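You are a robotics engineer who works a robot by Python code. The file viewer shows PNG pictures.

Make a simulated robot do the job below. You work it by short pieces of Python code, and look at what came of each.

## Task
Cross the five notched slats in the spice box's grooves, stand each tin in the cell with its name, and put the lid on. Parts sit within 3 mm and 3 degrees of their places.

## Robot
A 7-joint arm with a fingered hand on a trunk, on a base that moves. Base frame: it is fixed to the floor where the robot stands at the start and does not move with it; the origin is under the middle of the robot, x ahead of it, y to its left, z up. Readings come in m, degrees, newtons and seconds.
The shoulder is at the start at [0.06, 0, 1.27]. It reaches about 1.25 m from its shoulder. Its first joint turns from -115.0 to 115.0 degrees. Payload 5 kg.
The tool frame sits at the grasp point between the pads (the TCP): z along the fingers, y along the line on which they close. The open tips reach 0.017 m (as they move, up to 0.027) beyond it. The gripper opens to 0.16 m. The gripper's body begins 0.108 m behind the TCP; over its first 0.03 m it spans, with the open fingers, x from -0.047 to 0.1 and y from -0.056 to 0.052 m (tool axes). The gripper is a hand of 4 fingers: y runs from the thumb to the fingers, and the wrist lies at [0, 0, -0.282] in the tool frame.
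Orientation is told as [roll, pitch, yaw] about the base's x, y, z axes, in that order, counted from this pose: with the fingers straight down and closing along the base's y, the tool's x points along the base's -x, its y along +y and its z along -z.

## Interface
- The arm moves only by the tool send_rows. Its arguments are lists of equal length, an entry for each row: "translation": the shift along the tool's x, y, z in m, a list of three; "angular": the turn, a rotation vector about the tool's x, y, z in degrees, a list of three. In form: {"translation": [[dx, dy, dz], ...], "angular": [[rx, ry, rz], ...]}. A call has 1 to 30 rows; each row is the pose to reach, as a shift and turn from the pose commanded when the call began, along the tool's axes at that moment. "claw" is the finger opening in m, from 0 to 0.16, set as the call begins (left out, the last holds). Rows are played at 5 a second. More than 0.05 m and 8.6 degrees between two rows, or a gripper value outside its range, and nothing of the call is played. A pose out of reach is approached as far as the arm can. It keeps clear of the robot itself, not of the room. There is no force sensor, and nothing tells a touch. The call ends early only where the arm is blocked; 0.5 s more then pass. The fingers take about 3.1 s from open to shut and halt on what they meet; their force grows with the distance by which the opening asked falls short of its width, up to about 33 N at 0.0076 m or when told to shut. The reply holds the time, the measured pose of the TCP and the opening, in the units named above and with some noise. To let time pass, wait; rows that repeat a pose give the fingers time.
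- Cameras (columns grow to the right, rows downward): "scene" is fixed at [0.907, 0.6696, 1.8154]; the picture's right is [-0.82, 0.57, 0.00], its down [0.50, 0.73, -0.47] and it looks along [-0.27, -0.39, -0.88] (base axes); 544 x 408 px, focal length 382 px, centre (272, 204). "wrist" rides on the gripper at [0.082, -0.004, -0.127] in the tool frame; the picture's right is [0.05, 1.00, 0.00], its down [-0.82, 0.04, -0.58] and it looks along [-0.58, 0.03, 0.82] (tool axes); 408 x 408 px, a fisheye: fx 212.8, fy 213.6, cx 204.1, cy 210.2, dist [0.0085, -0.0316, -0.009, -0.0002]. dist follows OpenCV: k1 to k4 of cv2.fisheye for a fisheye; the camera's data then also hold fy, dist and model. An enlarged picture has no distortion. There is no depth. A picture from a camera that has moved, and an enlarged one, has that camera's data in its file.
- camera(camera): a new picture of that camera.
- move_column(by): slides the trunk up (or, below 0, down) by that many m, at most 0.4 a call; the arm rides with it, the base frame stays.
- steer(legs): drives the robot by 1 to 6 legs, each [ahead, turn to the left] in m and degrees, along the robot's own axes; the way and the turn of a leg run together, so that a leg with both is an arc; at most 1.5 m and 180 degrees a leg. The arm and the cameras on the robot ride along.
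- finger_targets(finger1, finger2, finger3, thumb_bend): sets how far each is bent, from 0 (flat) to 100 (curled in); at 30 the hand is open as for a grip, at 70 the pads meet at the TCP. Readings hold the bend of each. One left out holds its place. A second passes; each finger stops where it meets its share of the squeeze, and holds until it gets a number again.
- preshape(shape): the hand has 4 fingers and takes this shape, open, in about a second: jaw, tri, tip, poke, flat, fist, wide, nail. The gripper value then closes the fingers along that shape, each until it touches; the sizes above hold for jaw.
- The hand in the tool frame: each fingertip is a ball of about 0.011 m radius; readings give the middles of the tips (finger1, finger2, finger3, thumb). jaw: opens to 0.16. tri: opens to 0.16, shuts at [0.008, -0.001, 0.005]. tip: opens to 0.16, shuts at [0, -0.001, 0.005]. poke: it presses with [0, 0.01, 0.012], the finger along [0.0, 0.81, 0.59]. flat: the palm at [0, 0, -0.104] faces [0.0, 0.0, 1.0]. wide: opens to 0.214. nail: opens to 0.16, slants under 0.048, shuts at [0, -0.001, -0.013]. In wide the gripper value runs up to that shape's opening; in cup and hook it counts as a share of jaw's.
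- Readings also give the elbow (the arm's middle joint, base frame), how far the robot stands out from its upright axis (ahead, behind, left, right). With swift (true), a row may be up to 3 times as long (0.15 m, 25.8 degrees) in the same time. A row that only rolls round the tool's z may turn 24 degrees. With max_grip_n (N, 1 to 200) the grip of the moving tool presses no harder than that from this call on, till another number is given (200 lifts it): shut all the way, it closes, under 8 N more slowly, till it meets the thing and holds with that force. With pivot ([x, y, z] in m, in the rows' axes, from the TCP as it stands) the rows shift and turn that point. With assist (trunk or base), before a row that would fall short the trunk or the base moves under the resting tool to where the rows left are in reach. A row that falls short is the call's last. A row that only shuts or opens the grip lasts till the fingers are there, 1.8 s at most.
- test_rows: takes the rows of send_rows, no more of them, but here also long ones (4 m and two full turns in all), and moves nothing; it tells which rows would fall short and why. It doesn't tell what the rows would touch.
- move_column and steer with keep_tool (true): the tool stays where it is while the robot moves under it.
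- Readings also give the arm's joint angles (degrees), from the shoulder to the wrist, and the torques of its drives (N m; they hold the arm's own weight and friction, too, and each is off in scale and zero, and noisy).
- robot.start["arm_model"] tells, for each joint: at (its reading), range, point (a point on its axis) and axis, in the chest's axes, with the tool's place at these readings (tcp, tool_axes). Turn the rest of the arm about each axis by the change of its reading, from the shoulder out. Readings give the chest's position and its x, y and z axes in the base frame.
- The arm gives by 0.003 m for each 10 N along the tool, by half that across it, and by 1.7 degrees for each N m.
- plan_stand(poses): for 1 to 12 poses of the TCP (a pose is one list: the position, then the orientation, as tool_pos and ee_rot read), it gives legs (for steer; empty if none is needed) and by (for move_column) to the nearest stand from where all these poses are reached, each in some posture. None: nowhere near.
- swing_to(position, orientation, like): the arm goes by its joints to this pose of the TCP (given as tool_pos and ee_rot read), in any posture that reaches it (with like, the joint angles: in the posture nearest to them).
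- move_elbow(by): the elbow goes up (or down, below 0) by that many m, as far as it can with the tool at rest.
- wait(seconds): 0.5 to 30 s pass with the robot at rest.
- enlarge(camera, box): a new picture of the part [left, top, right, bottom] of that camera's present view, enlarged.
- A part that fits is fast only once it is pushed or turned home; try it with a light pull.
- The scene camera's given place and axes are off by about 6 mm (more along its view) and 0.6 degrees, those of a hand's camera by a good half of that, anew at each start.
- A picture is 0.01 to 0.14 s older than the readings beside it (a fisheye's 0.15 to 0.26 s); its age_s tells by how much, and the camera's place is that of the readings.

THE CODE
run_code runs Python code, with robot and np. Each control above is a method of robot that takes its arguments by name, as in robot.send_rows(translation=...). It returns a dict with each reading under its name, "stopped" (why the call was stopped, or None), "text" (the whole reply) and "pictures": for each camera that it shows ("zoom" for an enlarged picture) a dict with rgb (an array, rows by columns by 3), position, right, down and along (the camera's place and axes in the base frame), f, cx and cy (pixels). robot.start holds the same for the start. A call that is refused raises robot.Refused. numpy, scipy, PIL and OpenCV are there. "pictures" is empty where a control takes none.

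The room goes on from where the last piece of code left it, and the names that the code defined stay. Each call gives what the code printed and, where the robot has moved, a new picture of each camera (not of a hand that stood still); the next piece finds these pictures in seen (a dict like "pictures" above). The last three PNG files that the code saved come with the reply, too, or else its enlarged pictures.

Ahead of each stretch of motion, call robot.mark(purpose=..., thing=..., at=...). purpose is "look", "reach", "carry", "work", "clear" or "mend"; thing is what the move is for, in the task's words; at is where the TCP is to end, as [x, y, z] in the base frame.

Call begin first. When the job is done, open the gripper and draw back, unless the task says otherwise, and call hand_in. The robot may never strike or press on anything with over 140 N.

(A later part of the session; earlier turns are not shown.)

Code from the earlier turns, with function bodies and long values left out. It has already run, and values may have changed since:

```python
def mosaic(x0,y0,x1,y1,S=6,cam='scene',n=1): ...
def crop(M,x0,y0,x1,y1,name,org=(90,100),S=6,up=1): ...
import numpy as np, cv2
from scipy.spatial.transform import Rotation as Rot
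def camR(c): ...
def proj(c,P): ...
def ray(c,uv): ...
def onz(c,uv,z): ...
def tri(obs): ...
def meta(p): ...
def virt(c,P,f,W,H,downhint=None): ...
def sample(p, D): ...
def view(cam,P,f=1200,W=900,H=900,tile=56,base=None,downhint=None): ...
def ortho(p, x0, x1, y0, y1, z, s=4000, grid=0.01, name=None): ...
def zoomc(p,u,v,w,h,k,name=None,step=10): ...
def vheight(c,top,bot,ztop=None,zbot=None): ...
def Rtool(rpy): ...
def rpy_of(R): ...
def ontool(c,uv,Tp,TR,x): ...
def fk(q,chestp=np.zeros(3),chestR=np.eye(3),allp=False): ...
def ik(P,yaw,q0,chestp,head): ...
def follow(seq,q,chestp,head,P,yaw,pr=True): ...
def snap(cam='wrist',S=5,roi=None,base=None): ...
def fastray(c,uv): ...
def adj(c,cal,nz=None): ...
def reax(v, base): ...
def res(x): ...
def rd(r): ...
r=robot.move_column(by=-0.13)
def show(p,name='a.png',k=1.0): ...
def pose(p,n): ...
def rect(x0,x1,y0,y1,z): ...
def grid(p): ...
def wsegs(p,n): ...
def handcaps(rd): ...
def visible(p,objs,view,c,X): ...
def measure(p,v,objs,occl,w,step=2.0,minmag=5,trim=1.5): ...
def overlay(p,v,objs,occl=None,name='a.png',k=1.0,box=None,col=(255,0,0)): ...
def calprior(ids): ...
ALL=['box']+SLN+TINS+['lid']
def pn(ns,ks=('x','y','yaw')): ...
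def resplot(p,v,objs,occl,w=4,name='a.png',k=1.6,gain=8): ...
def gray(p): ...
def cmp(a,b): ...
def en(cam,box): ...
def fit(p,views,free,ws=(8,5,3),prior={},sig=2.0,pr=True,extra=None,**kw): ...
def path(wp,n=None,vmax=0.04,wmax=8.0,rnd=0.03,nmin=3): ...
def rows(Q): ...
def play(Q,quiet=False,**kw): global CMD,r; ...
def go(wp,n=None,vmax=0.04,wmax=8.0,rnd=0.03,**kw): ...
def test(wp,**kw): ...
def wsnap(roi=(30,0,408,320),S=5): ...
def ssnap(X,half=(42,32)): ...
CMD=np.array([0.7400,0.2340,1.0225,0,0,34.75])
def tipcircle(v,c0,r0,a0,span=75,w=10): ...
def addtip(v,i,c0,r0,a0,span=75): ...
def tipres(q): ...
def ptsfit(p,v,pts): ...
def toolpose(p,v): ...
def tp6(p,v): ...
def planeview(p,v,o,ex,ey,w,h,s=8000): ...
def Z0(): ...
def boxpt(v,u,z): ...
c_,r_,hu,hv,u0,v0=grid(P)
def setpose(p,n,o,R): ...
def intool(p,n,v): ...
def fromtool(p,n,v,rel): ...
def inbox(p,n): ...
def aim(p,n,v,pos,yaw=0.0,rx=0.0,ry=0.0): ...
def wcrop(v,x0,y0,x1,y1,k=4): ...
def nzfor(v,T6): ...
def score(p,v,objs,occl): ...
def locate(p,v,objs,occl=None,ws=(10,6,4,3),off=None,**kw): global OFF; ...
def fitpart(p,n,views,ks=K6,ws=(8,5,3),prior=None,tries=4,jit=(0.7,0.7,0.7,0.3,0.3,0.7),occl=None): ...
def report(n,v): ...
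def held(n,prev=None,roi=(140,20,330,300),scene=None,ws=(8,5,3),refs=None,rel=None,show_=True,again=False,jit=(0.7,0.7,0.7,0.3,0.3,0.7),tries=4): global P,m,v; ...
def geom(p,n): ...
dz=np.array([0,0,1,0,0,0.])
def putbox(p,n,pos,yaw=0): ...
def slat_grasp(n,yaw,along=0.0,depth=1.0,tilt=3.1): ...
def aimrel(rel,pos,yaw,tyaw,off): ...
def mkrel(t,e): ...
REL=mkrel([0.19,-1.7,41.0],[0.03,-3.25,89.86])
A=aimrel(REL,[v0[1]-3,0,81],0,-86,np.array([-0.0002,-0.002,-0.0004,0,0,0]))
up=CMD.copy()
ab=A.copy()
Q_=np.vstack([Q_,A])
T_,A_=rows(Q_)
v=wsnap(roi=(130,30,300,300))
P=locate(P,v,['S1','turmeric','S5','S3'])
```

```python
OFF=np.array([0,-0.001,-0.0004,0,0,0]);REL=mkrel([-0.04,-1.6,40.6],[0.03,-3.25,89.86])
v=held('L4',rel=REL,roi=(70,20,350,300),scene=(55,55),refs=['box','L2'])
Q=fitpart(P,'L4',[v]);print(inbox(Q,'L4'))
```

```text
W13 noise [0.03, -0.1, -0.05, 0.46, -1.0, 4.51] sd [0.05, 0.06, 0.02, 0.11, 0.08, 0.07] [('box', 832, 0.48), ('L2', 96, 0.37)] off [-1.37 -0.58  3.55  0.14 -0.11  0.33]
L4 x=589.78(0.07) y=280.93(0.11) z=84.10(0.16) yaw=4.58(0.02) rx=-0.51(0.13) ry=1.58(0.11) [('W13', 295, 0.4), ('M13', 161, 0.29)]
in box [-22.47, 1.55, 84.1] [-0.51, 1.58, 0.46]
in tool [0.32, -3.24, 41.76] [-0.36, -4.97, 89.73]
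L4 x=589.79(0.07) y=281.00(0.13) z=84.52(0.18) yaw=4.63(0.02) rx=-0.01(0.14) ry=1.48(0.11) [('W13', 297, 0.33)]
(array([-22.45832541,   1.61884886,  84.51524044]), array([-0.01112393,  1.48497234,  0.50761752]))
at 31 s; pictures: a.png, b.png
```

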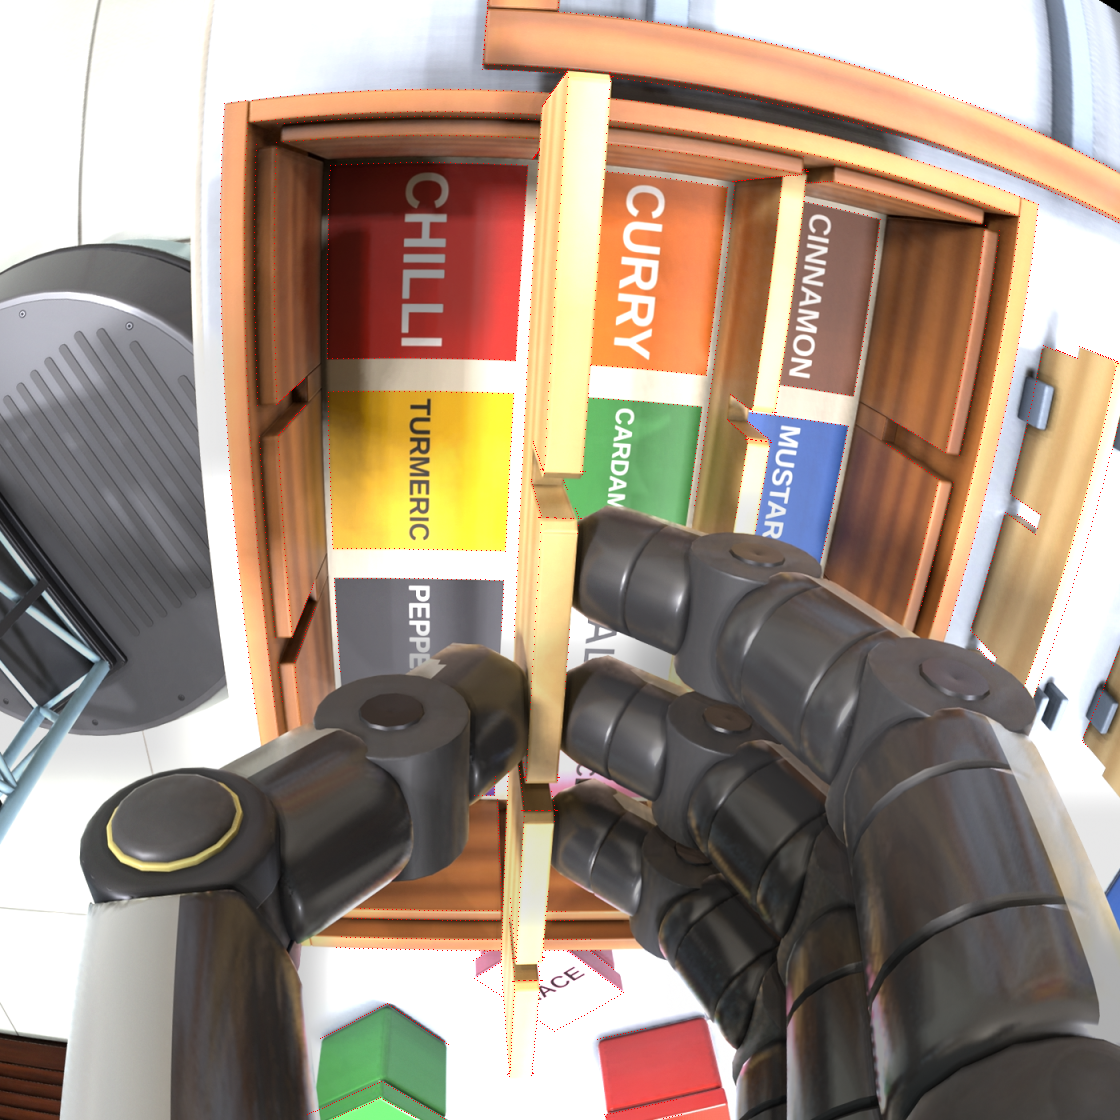

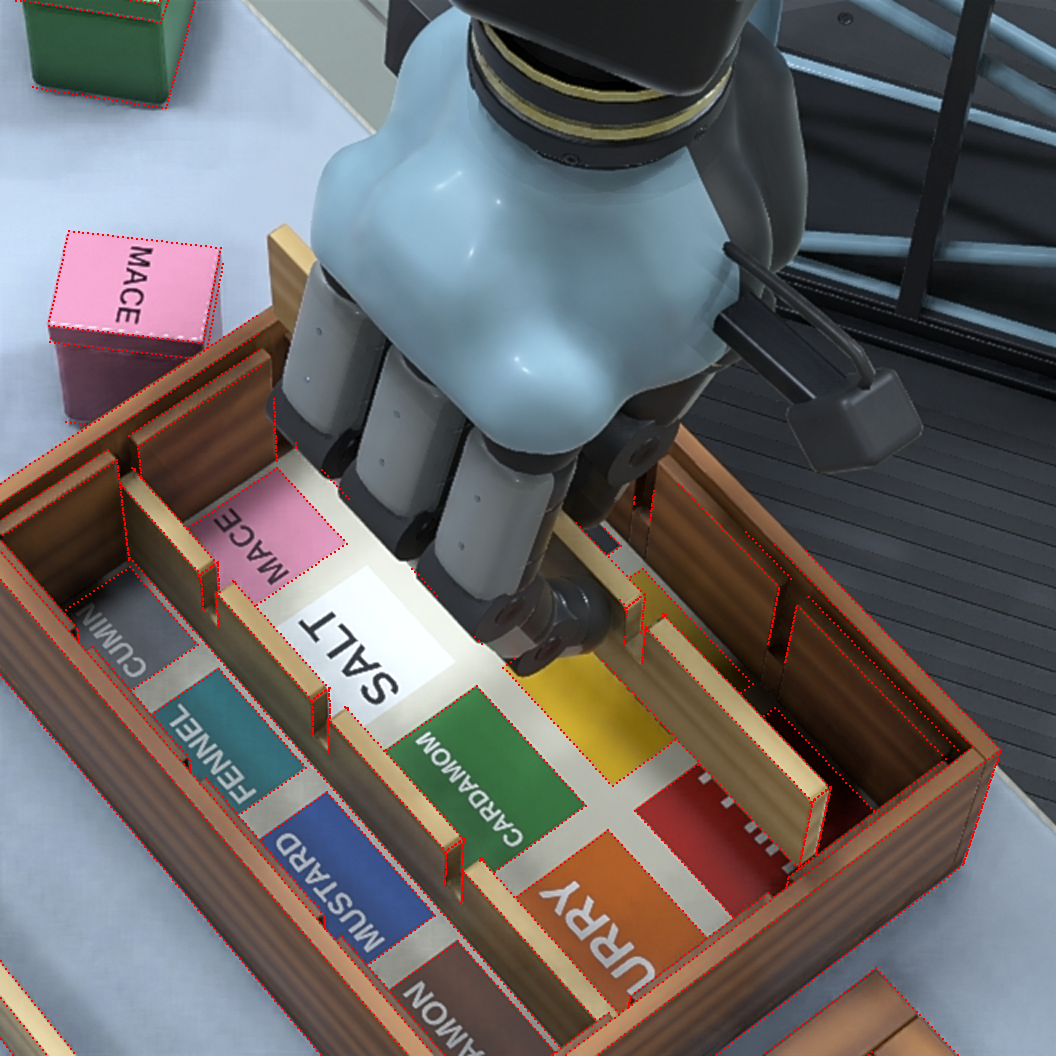

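```python
b=robot.camera(camera='wrist');print(b.keys(),b['text']);b=b['pictures']['wrist'];a=r['pictures']['wrist'] if r['pictures'] else None
print(meta(b));print(None if a is None else meta(a));print(meta(seen['wrist']))
def flow(a,b,box):
    ga=gray(a).astype(np.uint8);gb=gray(b).astype(np.uint8);m_=np.zeros_like(ga);m_[box[1]:box[3],box[0]:box[2]]=1
    pts=cv2.goodFeaturesToTrack(ga,60,0.05,5,mask=m_);q,s_,e=cv2.calcOpticalFlowPyrLK(ga,gb,pts,None,winSize=(11,11),maxLevel=1);d=(q-pts)[:,0];return np.median(abs(d),0)
if a is not None:print(flow(a,b,(120,30,340,150)))
print(flow(seen['wrist'],b,(120,30,340,150)))
print(Q_[-6:].round(4))
fk_=fk(np.array(r['joint angles']),np.array(r['chest position']),np.array(r['chest axes']).T);print(fk_[0])
for w in (W3,W4,W5,W6,W7,W8,W9,W10,W11,W12,W13):
    d=w['rd'];f_=fk(np.array(d['joint angles']),np.array([0.1315,0.0408,1.1409]),Rot.from_euler('z',34.9,degrees=True).as_matrix())[0]
    print(w['id'],'true-cmd',((tp6(P,w)-w.get('cmd'))[:3]*1000).round(1),'read-cmd',((np.array(d['tool_pos'])-w['cmd'][:3])*1000).round(1),'pic-cmd',((toolpose({},w)[0]-w['cmd'][:3])*1000).round(1),'fk-cmd',((f_-w['cmd'][:3])*1000).round(1),w['age_s'])
```

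```text
dict_keys(['stopped', 'text', 'taken', 'pictures']) taken
{'position': array([0.5726, 0.363 , 1.1085]), 'right': array([0.9903, 0.1277, 0.0558]), 'down': array([ 0.0717, -0.8106,  0.5811]), 'along': array([ 0.1194, -0.5714, -0.8119]), 'f': 212.8, 'cx': 204.1, 'cy': 210.2, 'fy': 213.6, 'dist': array([ 0.0085, -0.0316, -0.009 , -0.0002]), 'model': 'fisheye', 'age_s': 0.209}
None
{'position': array([0.5726, 0.363 , 1.1085]), 'right': array([0.9903, 0.1277, 0.0558]), 'down': array([ 0.0717, -0.8106,  0.5811]), 'along': array([ 0.1194, -0.5714, -0.8119]), 'f': 212.8, 'cx': 204.1, 'cy': 210.2, 'fy': 213.6, 'dist': array([ 0.0085, -0.0316, -0.009 , -0.0002]), 'model': 'fisheye', 'age_s': 0.209}
[0.13084412 0.0988884 ]
[[  0.6241   0.2835   0.9952   3.234   -0.0197 -66.7862]
 [  0.6101   0.2826   0.9951   3.241   -0.0207 -75.1632]
 [  0.5984   0.2818   0.9948   3.2468  -0.0216 -82.144 ]
 [  0.5919   0.2813   0.9889   3.2501  -0.0221 -86.019 ]
 [  0.5919   0.2813   0.9831   3.2501  -0.0221 -86.019 ]
 [  0.5919   0.2813   0.9831   3.2501  -0.0221 -86.019 ]]
[0.59084534 0.28106138 0.98263033]
W3 true-cmd [-1.1 -1.2 -0.4] read-cmd [-0.1  0.9  0. ] pic-cmd [-1.9  0.1  0.3] fk-cmd [ 0.1 -0.4  0.3] 0.197
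W4 true-cmd [-0.8 -1.1  3. ] read-cmd [ 1.2 -0.   2.8] pic-cmd [-0.1 -0.1  1.4] fk-cmd [1.3 0.6 2.7] 0.222
W5 true-cmd [-1.4 -1.  -0.7] read-cmd [-0.4  0.8 -1.4] pic-cmd [-1.1 -0.2 -2.7] fk-cmd [-0.1 -0.3 -0.1] 0.199
W6 true-cmd [-0.2 -2.5 -0.4] read-cmd [-0.2 -0.4 -0.6] pic-cmd [ 0.4 -0.5 -0.4] fk-cmd [-0.1 -1.4 -0.1] 0.203
W7 true-cmd [-0.2 -2.2 -1.3] read-cmd [-1.1 -1.3 -0.5] pic-cmd [-1.9  0.1 -1.8] fk-cmd [ 0.3 -0.2  0.4] 0.214
W8 true-cmd [ 0.2 -1.8 -0.3] read-cmd [-0.6  0.1 -1.4] pic-cmd [-1.9 -1.2 -1. ] fk-cmd [-0.7 -0.  -0.2] 0.209
W9 true-cmd [ 0.5 -2.1 -0.1] read-cmd [-0.2 -0.8 -0.6] pic-cmd [-0.1  0.   0. ] fk-cmd [ 0.9 -1.3  0.5] 0.217
W10 true-cmd [-0.5 -2.6 -0.2] read-cmd [-0.2 -1.1 -0.4] pic-cmd [-3.  -0.9 -0.6] fk-cmd [-0.6 -1.8  0.2] 0.22
W11 true-cmd [-1.3 -0.5  1. ] read-cmd [-0.6  0.1 -0.3] pic-cmd [-1.1  0.7 -2.3] fk-cmd [-0.3 -0.2 -1. ] 0.22
W12 true-cmd [-1.  -0.7  0.3] read-cmd [-0.7 -0.1  1. ] pic-cmd [-0.2  0.1  0.1] fk-cmd [ 0.1 -0.2  1.2] 0.218
W13 true-cmd [-1.4 -0.6  3.5] read-cmd [-1.7 -1.5 -0.7] pic-cmd [-1.8  0.4 -1. ] fk-cmd [-1.2 -1.5 -0.7] 0.209
at 31 s; pictures: none, as the robot has not moved
```

```python
Pq=setpose(P,'L4',*(lambda ob,Rb:(ob+Rb@np.array([-22.46,1.58,84.2]),Rb@Rot.from_euler('xyz',[-0.25,1.53,0.48],degrees=True).as_matrix()))(*pose(P,'box')))
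A=aim(Pq,'L4',v,[v0[1]-3,0,80]);print(A.round(4));P=Pq
play(np.vstack([path([A],n=3),A]))
```

```text
[  0.5934   0.2797   0.9789   4.7773   0.2445 -86.4994]
rows 4 t 31.9 stopped None cmd [0.5934, 0.2797, 0.9789, 4.7773, 0.2445, -86.4994] err [-1.1, 0.0, -0.2, -0.1, -0.2, 0.3] gap 0.0027
  tips [[0.0304, 0.0106, 0.0065], [0.0, 0.0107, 0.0056], [-0.0305, 0.0101, 0.0065], [0.0004, -0.0131, 0.0044]] bend [70.0, 70.0, 70.0, 69.0] 
  q [6.8, 12.2, -0.7, 134.2, -3.4, 29.3, 26.4] tau [-0.82, -21.84, 0.01, -10.71, -0.08, -0.58, 0.0] trunk [-0.495, 0.495]
at 32 s; pictures: scene, wrist
```

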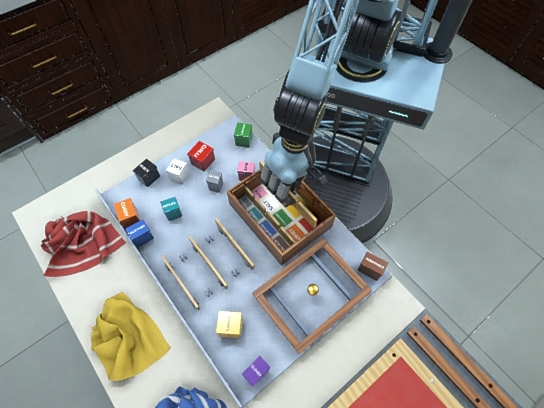

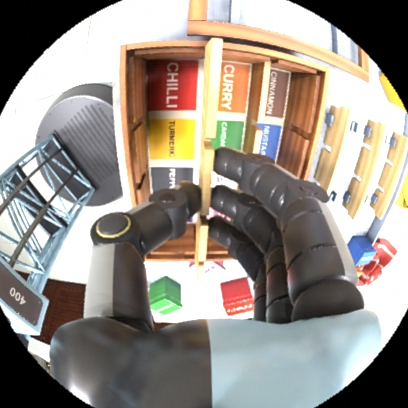

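```python
OFF[2]=0.001
v=held('L4',W13,roi=(100,20,340,300),scene=(50,50),refs=['box','L2'])
Q=fitpart(P,'L4',[v]);print(inbox(Q,'L4'))
```

```text
W14 noise [0.05, 0.17, -0.17, -1.9, 0.52, 0.34] sd [0.04, 0.06, 0.02, 0.1, 0.07, 0.07] [('box', 836, 0.49), ('L2', 92, 0.2)] off [-2.25  0.01 -0.09 -0.26 -0.14  0.26]
L4 x=591.13(0.07) y=279.89(0.12) z=77.16(0.17) yaw=4.10(0.02) rx=0.56(0.13) ry=0.32(0.11) [('W14', 258, 0.41), ('M14', 156, 0.48)]
in box [-21.19, 0.42, 77.16] [0.56, 0.32, -0.02]
in tool [0.14, -3.22, 40.86] [0.48, -4.84, 89.66]
L4 x=591.13(0.07) y=279.98(0.13) z=77.30(0.25) yaw=4.11(0.03) rx=0.66(0.23) ry=0.29(0.12) [('W14', 253, 0.4)]
(array([-21.19029797,   0.50785793,  77.30146088]), array([ 0.66013967,  0.28828122, -0.01202374]))
at 32 s; pictures: a.png, b.png
```

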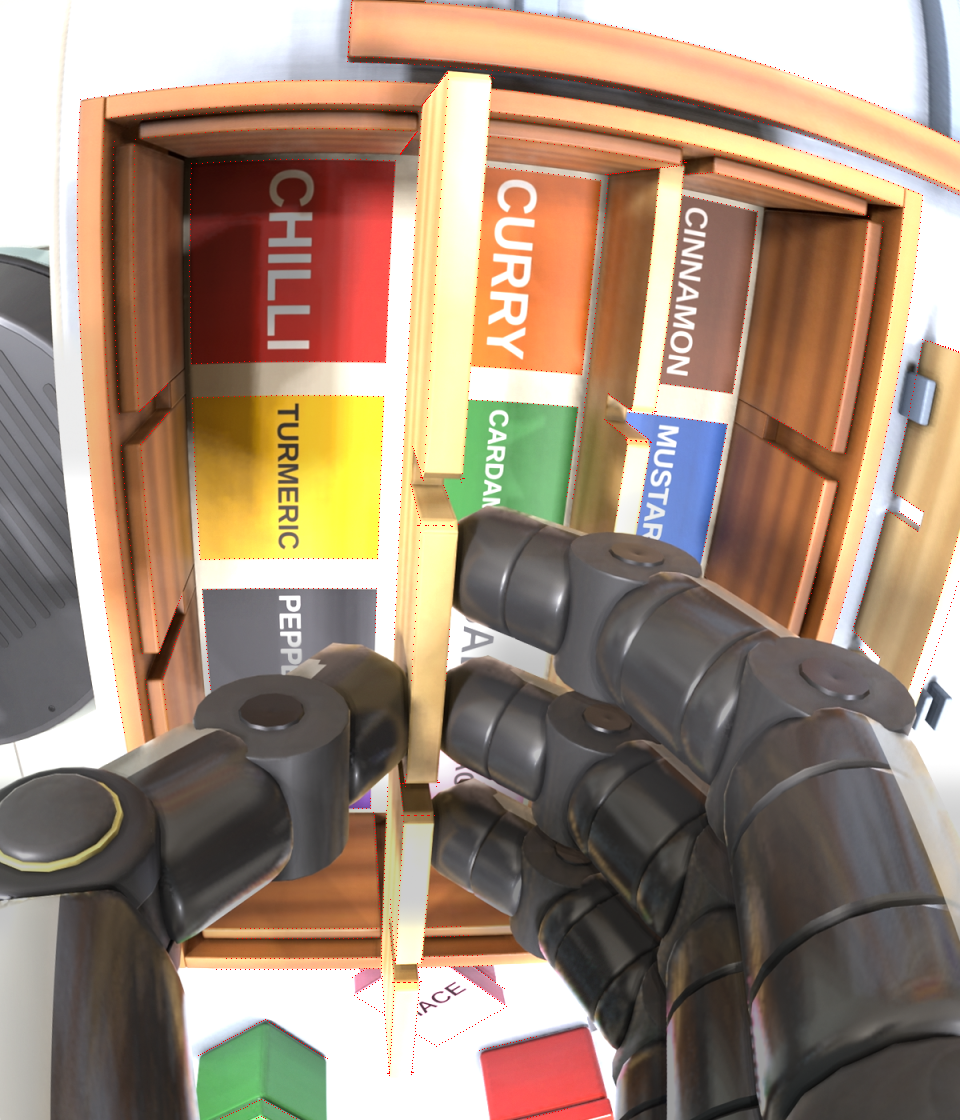

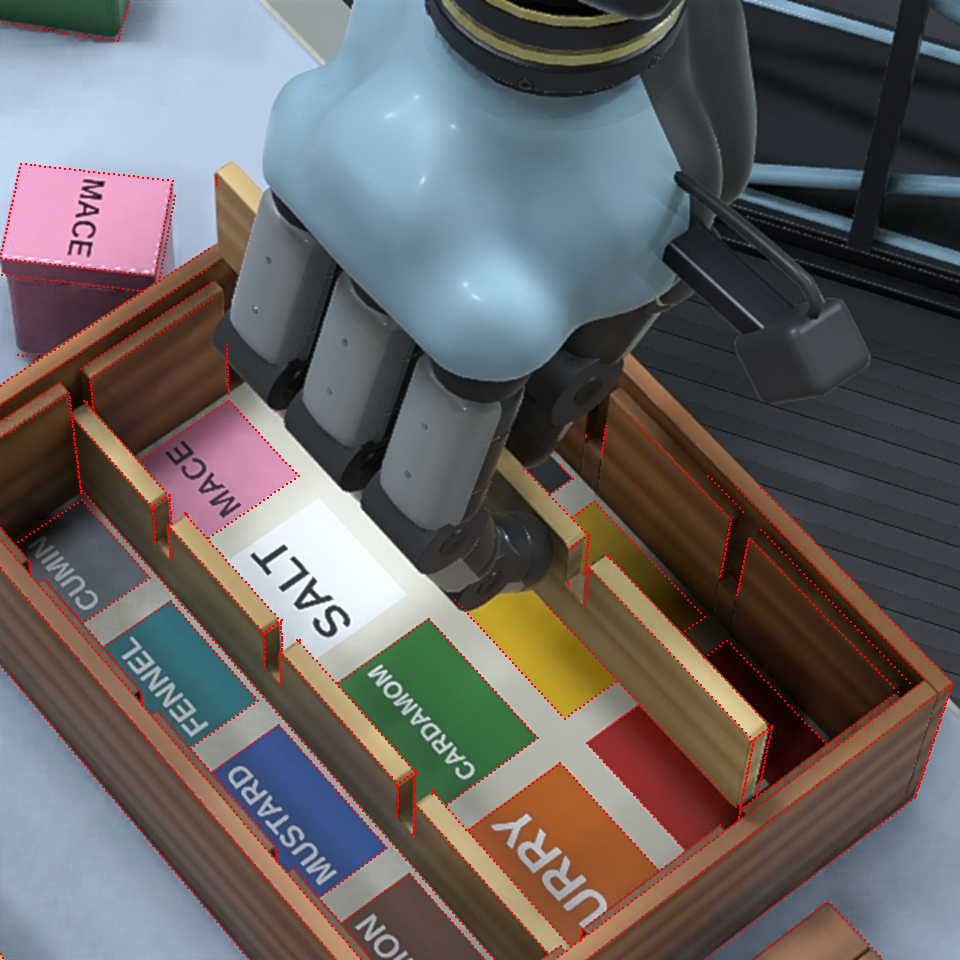

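```python
def soft(Q,fr=(0.35,0.08,0.0,0.0)):
    Q=np.array(Q);prev=Q[-2] if len(Q)>1 else CMD;return np.vstack([Q[:-1]]+[Q[-1]+(prev-Q[-1])*f for f in fr])
def inb(p,n,pos,e):
    ob,Rb=pose(p,'box');return setpose(p,n,ob+Rb@np.array(pos,float),Rb@Rot.from_euler('xyz',e,degrees=True).as_matrix())
P=inb(P,'L4',[-20.85,0.25,76.7],[0.45,0.1,-0.05])
A=aim(P,'L4',v,[v0[1]-3,0,69]);print(A.round(4))
play(soft([A+dz*0.006,A+dz*0.003,A]))
```

```text
[  0.5942   0.2798   0.9712   4.8817  -0.2045 -86.449 ]
rows 6 t 33.3 stopped None cmd [0.5942, 0.2798, 0.9712, 4.8817, -0.2045, -86.449] err [-0.4, -0.5, -0.0, -0.2, 0.1, 0.2] gap 0.0027
  tips [[0.0294, 0.0109, 0.0056], [0.0, 0.0107, 0.0056], [-0.0305, 0.0101, 0.0065], [0.0004, -0.0131, 0.0044]] bend [70.0, 70.0, 70.0, 69.0] 
  q [6.7, 13.1, -0.8, 134.4, -3.6, 28.2, 26.8] tau [-0.48, -21.49, -0.63, -9.91, -0.1, -0.45, 0.0] trunk [-0.495, 0.495]
at 33 s; pictures: scene, wrist
```

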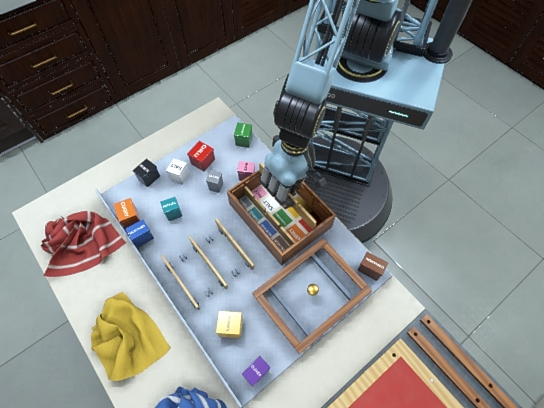

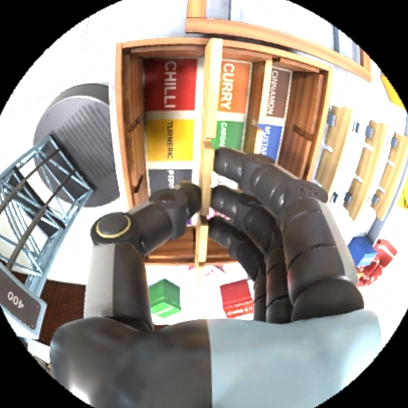

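```python
v=held('L4',W14,roi=(100,20,340,300),scene=(50,50),refs=['box','L2'])
Q=fitpart(P,'L4',[v]);print(inbox(Q,'L4'))
```

```text
W15 noise [0.04, 0.0, -0.02, -0.78, 0.04, 1.3] sd [0.04, 0.06, 0.02, 0.09, 0.07, 0.06] [('box', 838, 0.49), ('L2', 93, 0.46)] off [-1.84 -0.98  0.26  0.    0.26  0.23]
L4 x=592.66(0.07) y=278.99(0.11) z=69.66(0.16) yaw=4.01(0.02) rx=-0.60(0.12) ry=-0.13(0.11) [('W15', 277, 0.46), ('M15', 168, 0.39)]
in box [-19.73, -0.59, 69.66] [-0.6, -0.13, -0.11]
in tool [0.1, -3.14, 41.02] [-0.63, -4.76, 89.77]
L4 x=592.67(0.07) y=278.88(0.13) z=69.48(0.20) yaw=4.01(0.02) rx=-0.65(0.15) ry=-0.07(0.12) [('W15', 276, 0.43)]
(array([-19.74011832,  -0.70783675,  69.48280072]), array([-0.64965609, -0.06781167, -0.10751731]))
at 33 s; pictures: a.png, b.png
```

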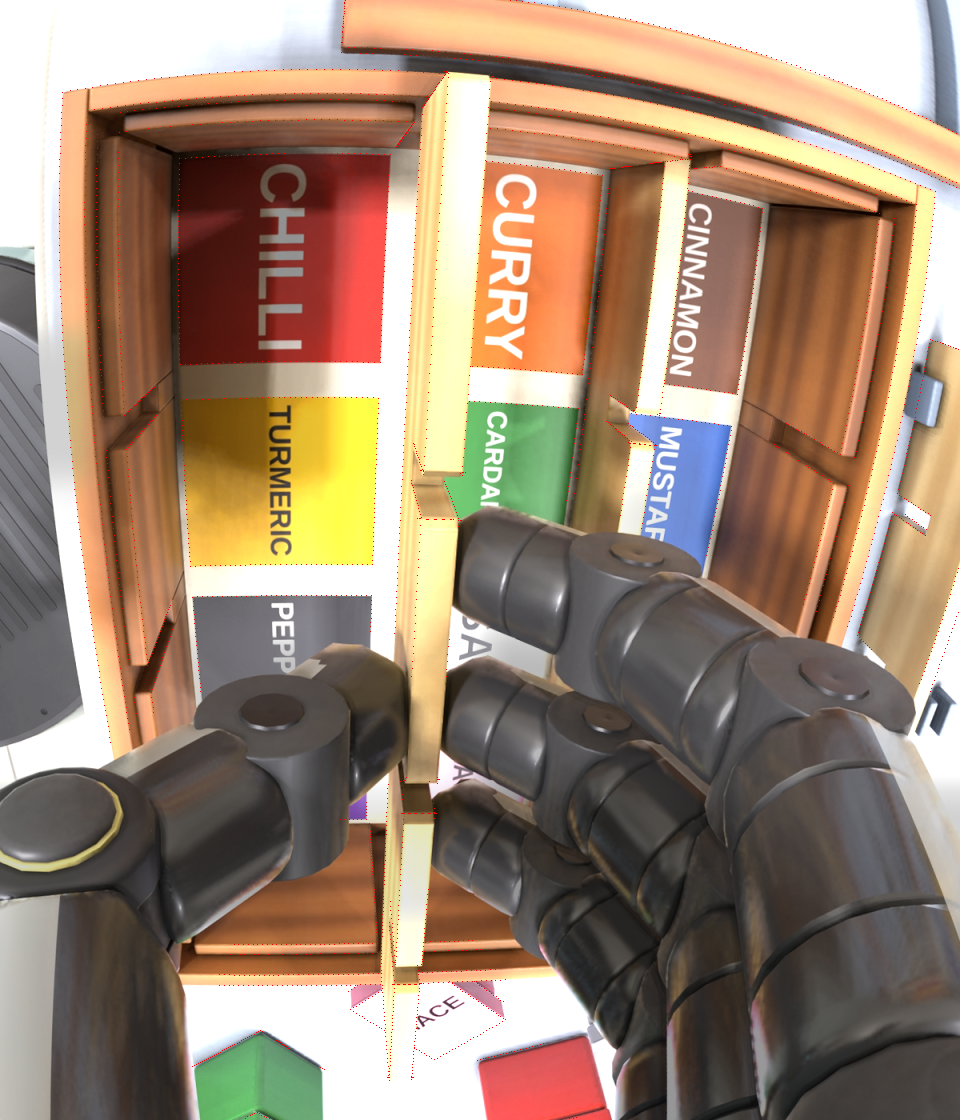

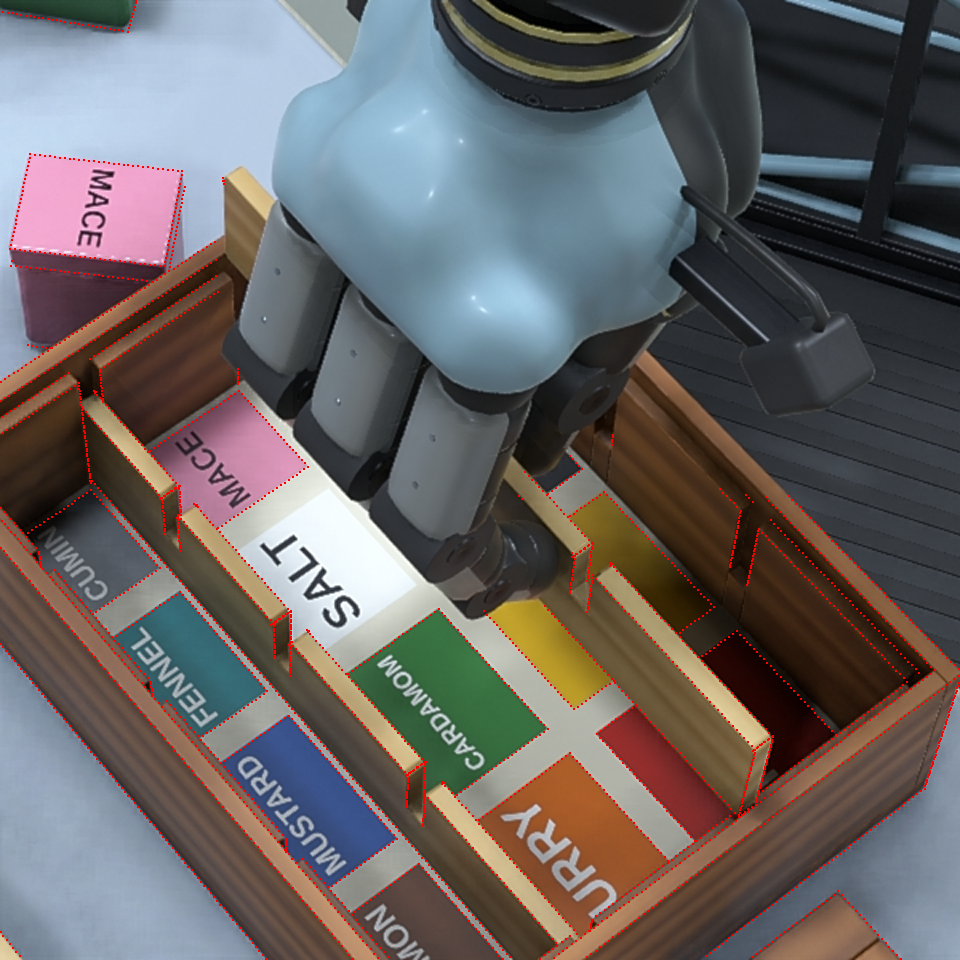

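```python
def ends():
    return [en('wrist',b) for b in ([190,25,246,81],[174,250,230,306],[182,100,238,156])]
def endshow(e0,e1,name='a.png'):
    im=np.vstack([np.hstack([e['rgb'] for e in E]) for E in (e0,e1)]).copy();im[::34,::4]=(255,0,0);im[::4,::34]=(255,0,0);show(im,name)
E0=ends()
P=inb(P,'L4',[-19.73,-0.55,69.6],[-0.25,-0.1,-0.11])
A=aim(P,'L4',v,[v0[1]-3,0,68.5]);print(A.round(4))
play([A,A-dz*0.001,A-dz*0.003,A-dz*0.006,A-dz*0.010,A-dz*0.014])
endshow(E0,ends())
```

```text
[  0.5939   0.2802   0.9701   4.7797   0.0447 -86.3386]
rows 6 t 34.9 stopped None cmd [0.5939, 0.2802, 0.9561, 4.7797, 0.0447, -86.3386] err [-1.2, -1.3, -0.1, -0.1, -0.0, 0.1] gap 0.0028
  tips [[0.0294, 0.0109, 0.0056], [-0.0003, 0.0116, 0.006], [-0.03, 0.0108, 0.0069], [0.0001, -0.0146, 0.0031]] bend [70.0, 70.0, 70.0, 69.0] 
  q [6.6, 14.7, -0.9, 134.9, -3.6, 26.1, 26.8] tau [0.54, -21.37, -0.18, -9.22, -0.05, -0.25, -0.09] trunk [-0.495, 0.495]
at 35 s; pictures: scene, wrist, a.png
```

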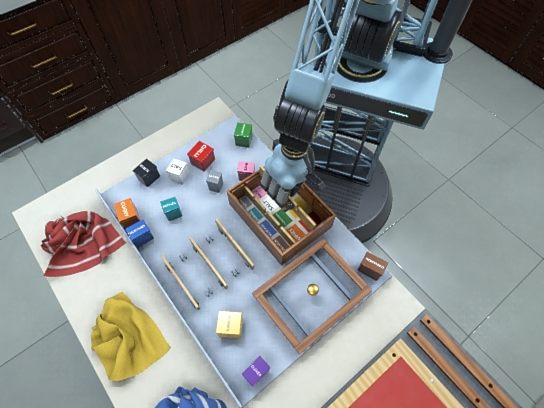

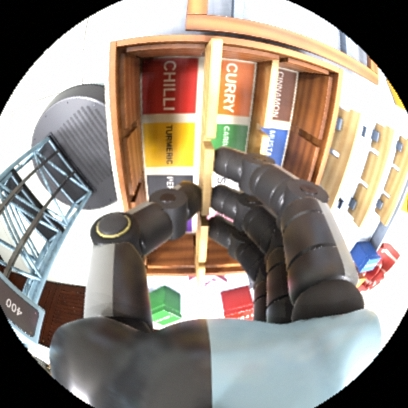

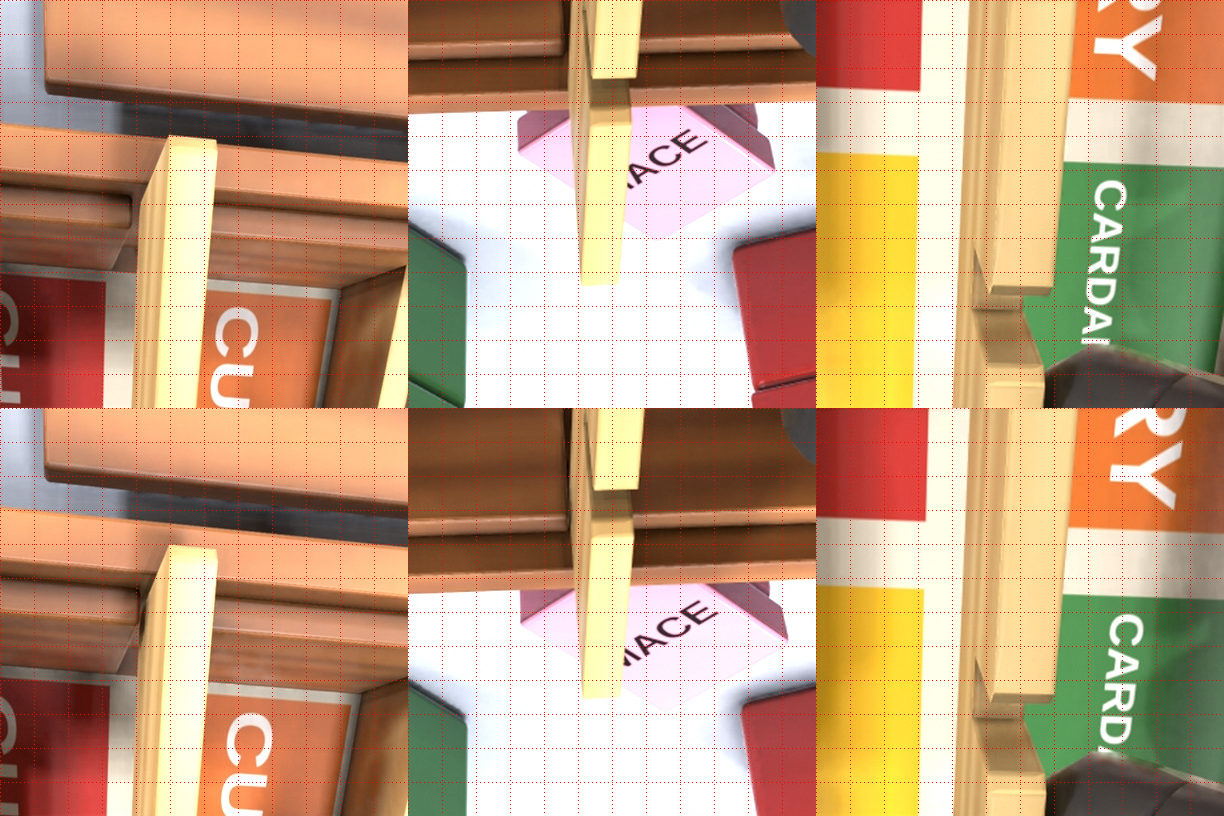

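```python
A2=A-dz*0.0593
go([A2],vmax=0.010)
robot.mark(purpose='clear',thing='second long notched slat',at=[0.594,0.28,0.965])
play([CMD],claw=0.0105,quiet=True)
```

```text
rows 8 t 36.8 stopped None cmd [0.5939, 0.2802, 0.9108, 4.7797, 0.0447, -86.3386] err [-0.4, 0.1, -0.5, -0.1, -0.0, 0.1] gap 0.0028
  tips [[0.0294, 0.0109, 0.0056], [-0.0003, 0.0116, 0.006], [-0.03, 0.0108, 0.0069], [0.0001, -0.0146, 0.0031]] bend [70.0, 70.0, 70.0, 69.0] 
  q [6.2, 20.1, -1.4, 135.9, -4.0, 19.7, 27.4] tau [-0.99, -24.95, -0.4, -8.41, -0.07, -0.56, -0.01] trunk [-0.495, 0.495]
rows 1 t 38.2 stopped None cmd [0.5939, 0.2802, 0.9108, 4.7797, 0.0447, -86.3386] err [-0.3, 0.2, -0.2, -0.1, -0.0, 0.1] gap 0.0101
at 38 s; pictures: scene, wrist
```

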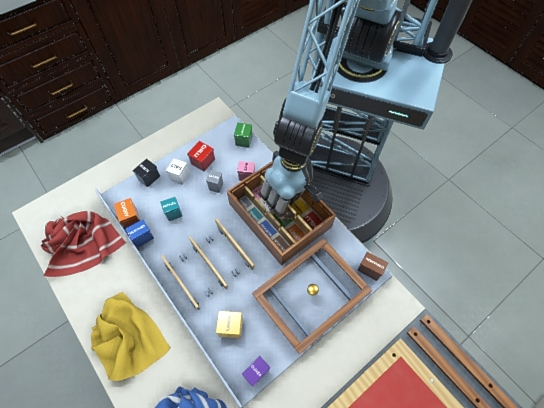

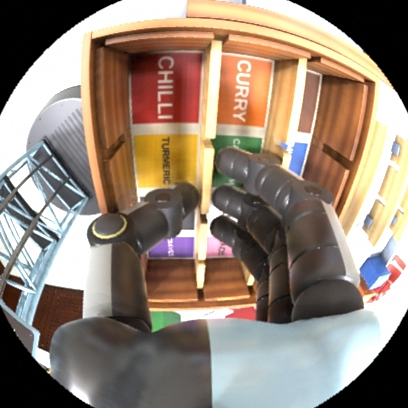

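```python
P=putbox(P,'L4',[v0[1]-3,0,P['hf']])
v=wsnap(roi=(100,15,380,310));P=locate(P,v,['box']);m=ssnap([0.62,0.29,0.9],half=(60,55))
for n in ('L4','L2'):
    Q=fitpart(P,n,[v,m]);print(inbox(Q,n));P=fitpart(P,n,[v,m],ks=('x','y','yaw','ry'));print(inbox(P,n))
Q=fit(P,[(m,['box'],ALL)],pn(['box']),ws=(5,3))
overlay(P,v,ALL,name='a.png',k=0.8);
```

```text
W16 noise [0.2, -0.07, 0.01, -0.63, -0.63, -0.07] sd [0.03, 0.05, 0.02, 0.05, 0.03, 0.05] [('box', 773, 0.53)] off [-1.93 -0.8  -0.28  0.09  0.13  0.11]
L4 x=592.26(0.09) y=279.48(0.20) z=8.02(0.30) yaw=4.11(0.03) rx=0.04(0.25) ry=-0.12(0.12) [('W16', 299, 0.29), ('M16', 121, 0.12)]
(array([-20.10557536,  -0.08026373,   8.02218624]), array([ 0.04034866, -0.11595746, -0.01002489]))
L4 x=592.27(0.08) y=279.43(0.17) yaw=4.11(0.02) ry=-0.09(0.12) [('W16', 293, 0.31), ('M16', 120, 0.33)]
(array([-20.09617657,  -0.12355311,   7.76633575]), array([ 0.        , -0.09367828, -0.01109764]))
L2 x=647.95(0.11) y=283.39(0.12) z=8.02(0.17) yaw=4.12(0.05) rx=0.03(0.13) ry=0.03(0.15) [('W16', 102, 0.46), ('M16', 307, 0.12)]
(array([35.72384434, -0.17875266,  8.01664836]), array([0.03194475, 0.02683108, 0.00074422]))
L2 x=647.97(0.11) y=283.34(0.09) yaw=4.07(0.04) ry=-0.02(0.16) [('W16', 103, 0.57), ('M16', 307, 0.26)]
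(array([35.74594771, -0.22537379,  7.76633575]), array([ 0.        , -0.01977593, -0.04687973]))
box.x=612.27(0.05) box.y=281.00(0.05) box.yaw=4.11(0.03)
at 38 s; pictures: a.png
```

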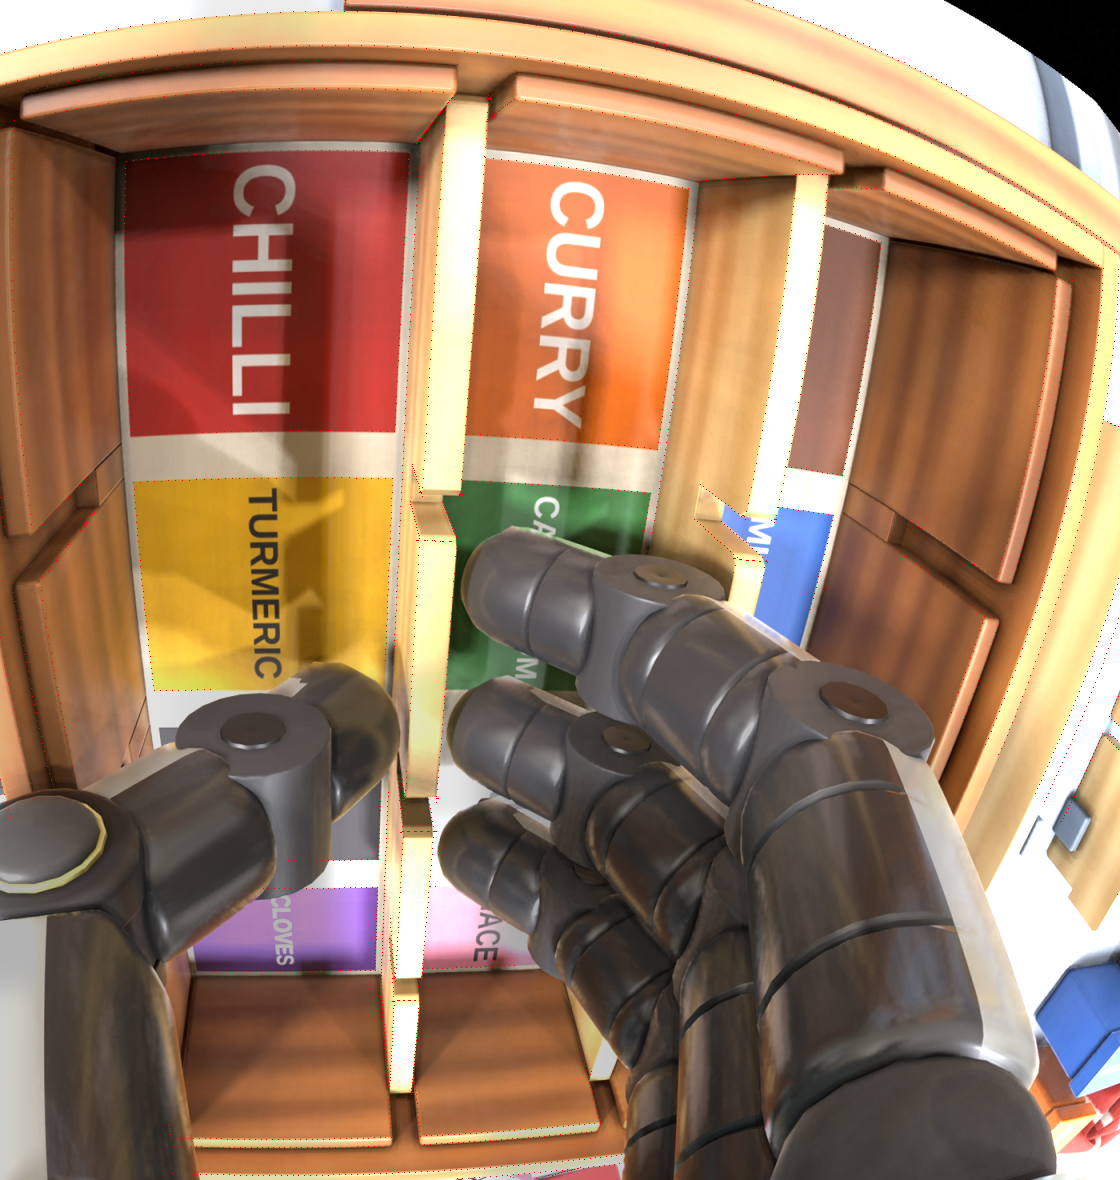

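```python
P=inb(P,'L4',[-20.1,-0.08,8.02],[0,-0.1,-0.01]);P=inb(P,'L2',[35.73,-0.18,8.02],[0,0.03,0])
G=slat_grasp('S1',-85.95,along=7,depth=0.8,tilt=1.5)-np.array([-0.0025,0,-0.0002,0,0,0.15]);print(G.round(4))
robot.mark(purpose='reach',thing='first short notched slat',at=G[:3].tolist())
up=CMD.copy();up[2]=0.972;ab=G.copy();ab[2]=0.972
Q_=path([up,ab,G+dz*0.008],vmax=0.032,rnd=[0.03,0.03]);Q_=np.vstack([Q_,G+dz*0.003,G+dz*0.0005,G]);print(Q_.round(3))
play(Q_)
```

```text
[  0.7686   0.2991   0.9016   1.5      0.     -86.1   ]
[[  0.594   0.28    0.916   4.78    0.045 -86.339]
 [  0.594   0.28    0.931   4.78    0.045 -86.339]
 [  0.596   0.28    0.957   4.734   0.044 -86.335]
 [  0.621   0.283   0.972   4.276   0.038 -86.302]
 [  0.651   0.286   0.972   3.702   0.03  -86.26 ]
 [  0.682   0.29    0.972   3.128   0.022 -86.218]
 [  0.712   0.293   0.972   2.555   0.014 -86.177]
 [  0.743   0.296   0.972   1.981   0.007 -86.135]
 [  0.767   0.299   0.955   1.538   0.001 -86.103]
 [  0.769   0.299   0.93    1.5     0.    -86.1  ]
 [  0.769   0.299   0.915   1.5     0.    -86.1  ]
 [  0.769   0.299   0.91    1.5     0.    -86.1  ]
 [  0.769   0.299   0.905   1.5     0.    -86.1  ]
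 [  0.769   0.299   0.902   1.5     0.    -86.1  ]
 [  0.769   0.299   0.902   1.5     0.    -86.1  ]]
rows 15 t 41.3 stopped None cmd [0.7686, 0.2991, 0.9016, 1.5, 0.0, -86.1] err [-2.1, -1.1, -0.5, 0.0, -0.3, 0.0] gap 0.0107
  tips [[0.0299, 0.0153, 0.0067], [0.0008, 0.0166, 0.006], [-0.03, 0.0168, 0.0054], [0.0006, -0.0175, 0.0039]] bend [67.0, 68.0, 67.0, 67.0] 
  q [14.0, 34.0, 0.3, 109.8, -1.5, 34.9, 18.4] tau [-0.3, -36.02, -0.44, -10.74, -0.03, -0.44, -0.09] trunk [-0.495, 0.495]
at 41 s; pictures: scene, wrist
```

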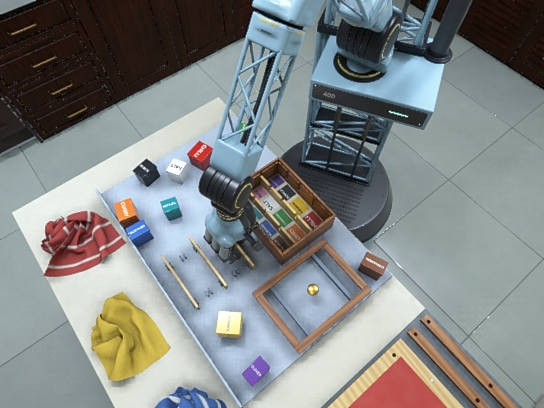

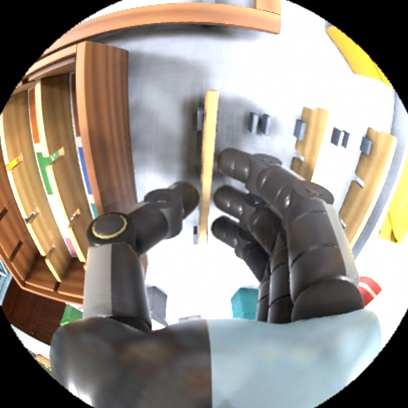

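```python
v=wsnap(roi=(60,10,340,260));OFF=np.array([-0.0025,-0.0005,-0.0002,0,0,0.15]);P=locate(P,v,['box','lid','S3','S1']);report('S1',v)
REL=intool(P,'S1',v)
play([CMD],claw=0.0,max_grip_n=12)
```

```text
W17 noise [0.04, -0.02, -0.01, -1.02, -0.16, 2.86] sd [0.06, 0.04, 0.02, 0.04, 0.05, 0.09] [('box', 150, 0.22), ('lid', 44, 0.6), ('S3', 68, 0.34), ('S1', 141, 0.59)] off [-2.23 -0.66  1.81  0.08 -0.16 -0.1 ]
in box [155.0, 0.04, 0.0] [0.0, 0.0, -0.06]
in tool [-6.2, -1.07, 42.71] [0.16, -1.58, 89.74]
rows 1 t 42.8 stopped None cmd [0.7686, 0.2991, 0.9016, 1.5, 0.0, -86.1] err [-1.9, -1.3, -0.6, -0.1, -0.2, -0.1] gap 0.0012
  tips [[0.0305, 0.0109, 0.0066], [-0.0001, 0.011, 0.006], [-0.03, 0.0112, 0.0065], [-0.0001, -0.0133, 0.0045]] bend [70.0, 70.0, 70.0, 69.0] 
  q [14.1, 34.0, 0.3, 109.8, -1.4, 34.8, 18.4] tau [-1.06, -35.43, -0.18, -11.12, -0.09, -0.31, -0.07] trunk [-0.495, 0.495]
at 43 s; pictures: scene, wrist, 976_zoom.png, 977_zoom.png, 978_zoom.png
```

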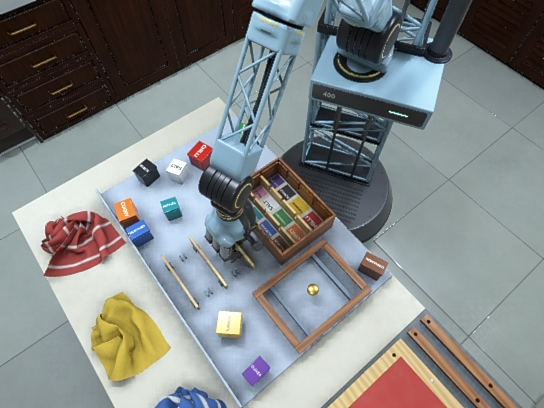

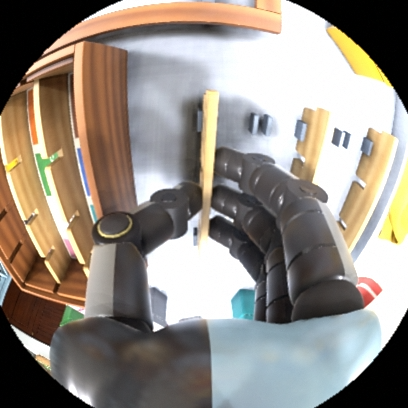

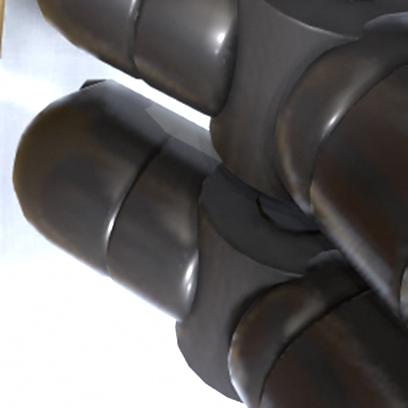

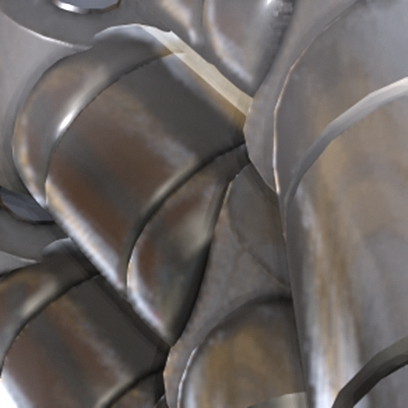

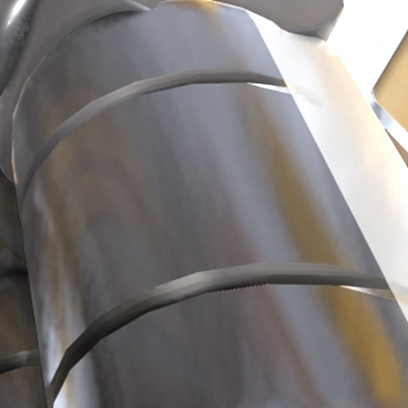

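```python
REL=mkrel([-6.2,-2.3,40.7],[0,-4.0,89.8])
A=aimrel(REL,[0,u0[2]-3,71.5],90,4,np.array([-0.0004,-0.0005,-0.0002,0,0,0.15]));print(A.round(4))
robot.mark(purpose='carry',thing='first short notched slat',at=(A[:3]-[0,0,0.05]).tolist())
up=CMD.copy();up[2]=0.995;ab=A.copy();ab[2]=0.995
Q_=soft(path([up,ab,A],vmax=0.035,wmax=8.4,rnd=[0.022,0.008]));print(len(Q_),Q_[-8:].round(3))
play(Q_)
```

```text
[0.6077 0.2646 0.9731 4.     0.014  3.7712]
20 [[  0.637   0.271   0.995   3.55    0.011 -12.407]
 [  0.622   0.268   0.995   3.774   0.013  -4.365]
 [  0.61    0.265   0.994   3.96    0.014   2.337]
 [  0.608   0.265   0.979   4.      0.014   3.771]
 [  0.608   0.265   0.975   4.      0.014   3.771]
 [  0.608   0.265   0.974   4.      0.014   3.771]
 [  0.608   0.265   0.973   4.      0.014   3.771]
 [  0.608   0.265   0.973   4.      0.014   3.771]]
rows 20 t 47.0 stopped None cmd [0.6077, 0.2646, 0.9731, 4.0, 0.014, 3.7712] err [-1.6, -1.1, 0.5, -0.1, 0.1, 0.1] gap 0.0001
  tips [[0.0296, 0.0098, 0.0066], [-0.0001, 0.011, 0.006], [-0.03, 0.0112, 0.0065], [0.0011, -0.0147, 0.0035]] bend [70.0, 70.0, 70.0, 70.0] 
  q [35.2, 15.8, 24.3, 131.5, -5.0, 33.0, -66.6] tau [-1.26, -21.5, 2.05, -10.56, 0.08, -0.37, 0.0] trunk [-0.495, 0.495]
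at 47 s; pictures: scene, wrist
```

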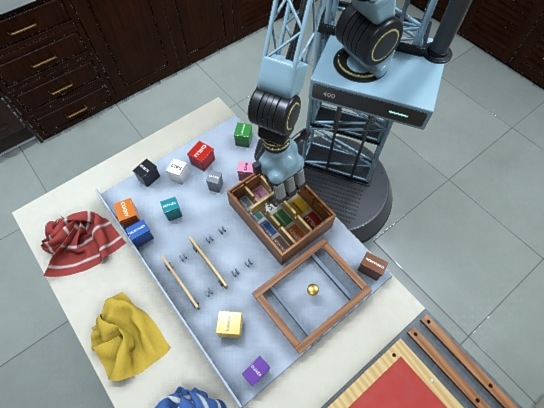

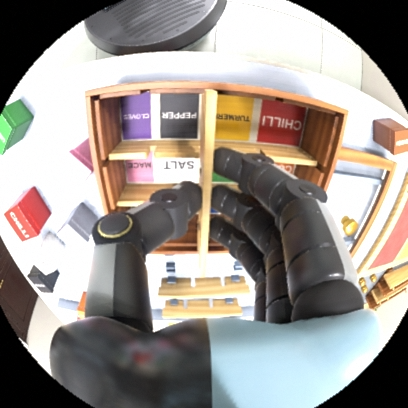

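```python
OFF=np.array([-0.0004,-0.0005,-0.0002,0,0,0.15])
v=held('S1',rel=REL,roi=(60,30,380,290),scene=(55,55),refs=['box','L2','L4'],ws=(12,8,5,3),jit=(1,1,0.7,0.3,0.3,1.0))
Q=fitpart(P,'S1',[v]);print(inbox(Q,'S1'))
```

```text
W18 noise [-0.05, -0.0, -0.1, 0.19, -2.0, -1.05] sd [0.06, 0.04, 0.02, 0.06, 0.11, 0.06] [('box', 738, 0.43), ('L2', 18, 0.38), ('L4', 163, 0.35)] off [-2.04 -2.54  0.07 -0.04  0.14  0.03]
S1 x=612.56(0.23) y=262.89(0.06) z=71.92(0.45) yaw=95.01(0.05) rx=-0.89(0.34) ry=0.45(0.10) [('W18', 183, 0.28), ('M18', 96, 0.36)]
in box [-1.04, -18.09, 71.92] [-0.89, 0.45, 90.89]
in tool [-7.04, -2.45, 40.52] [-0.97, -4.41, 88.79]
S1 x=611.96(0.38) y=262.84(0.08) z=71.43(1.02) yaw=95.09(0.06) rx=0.06(0.56) ry=0.49(0.13) [('W18', 184, 0.23)]
(array([ -1.65119147, -18.09225507,  71.43471756]), array([ 0.06413516,  0.48859892, 90.97247903]))
at 47 s; pictures: a.png, b.png
```

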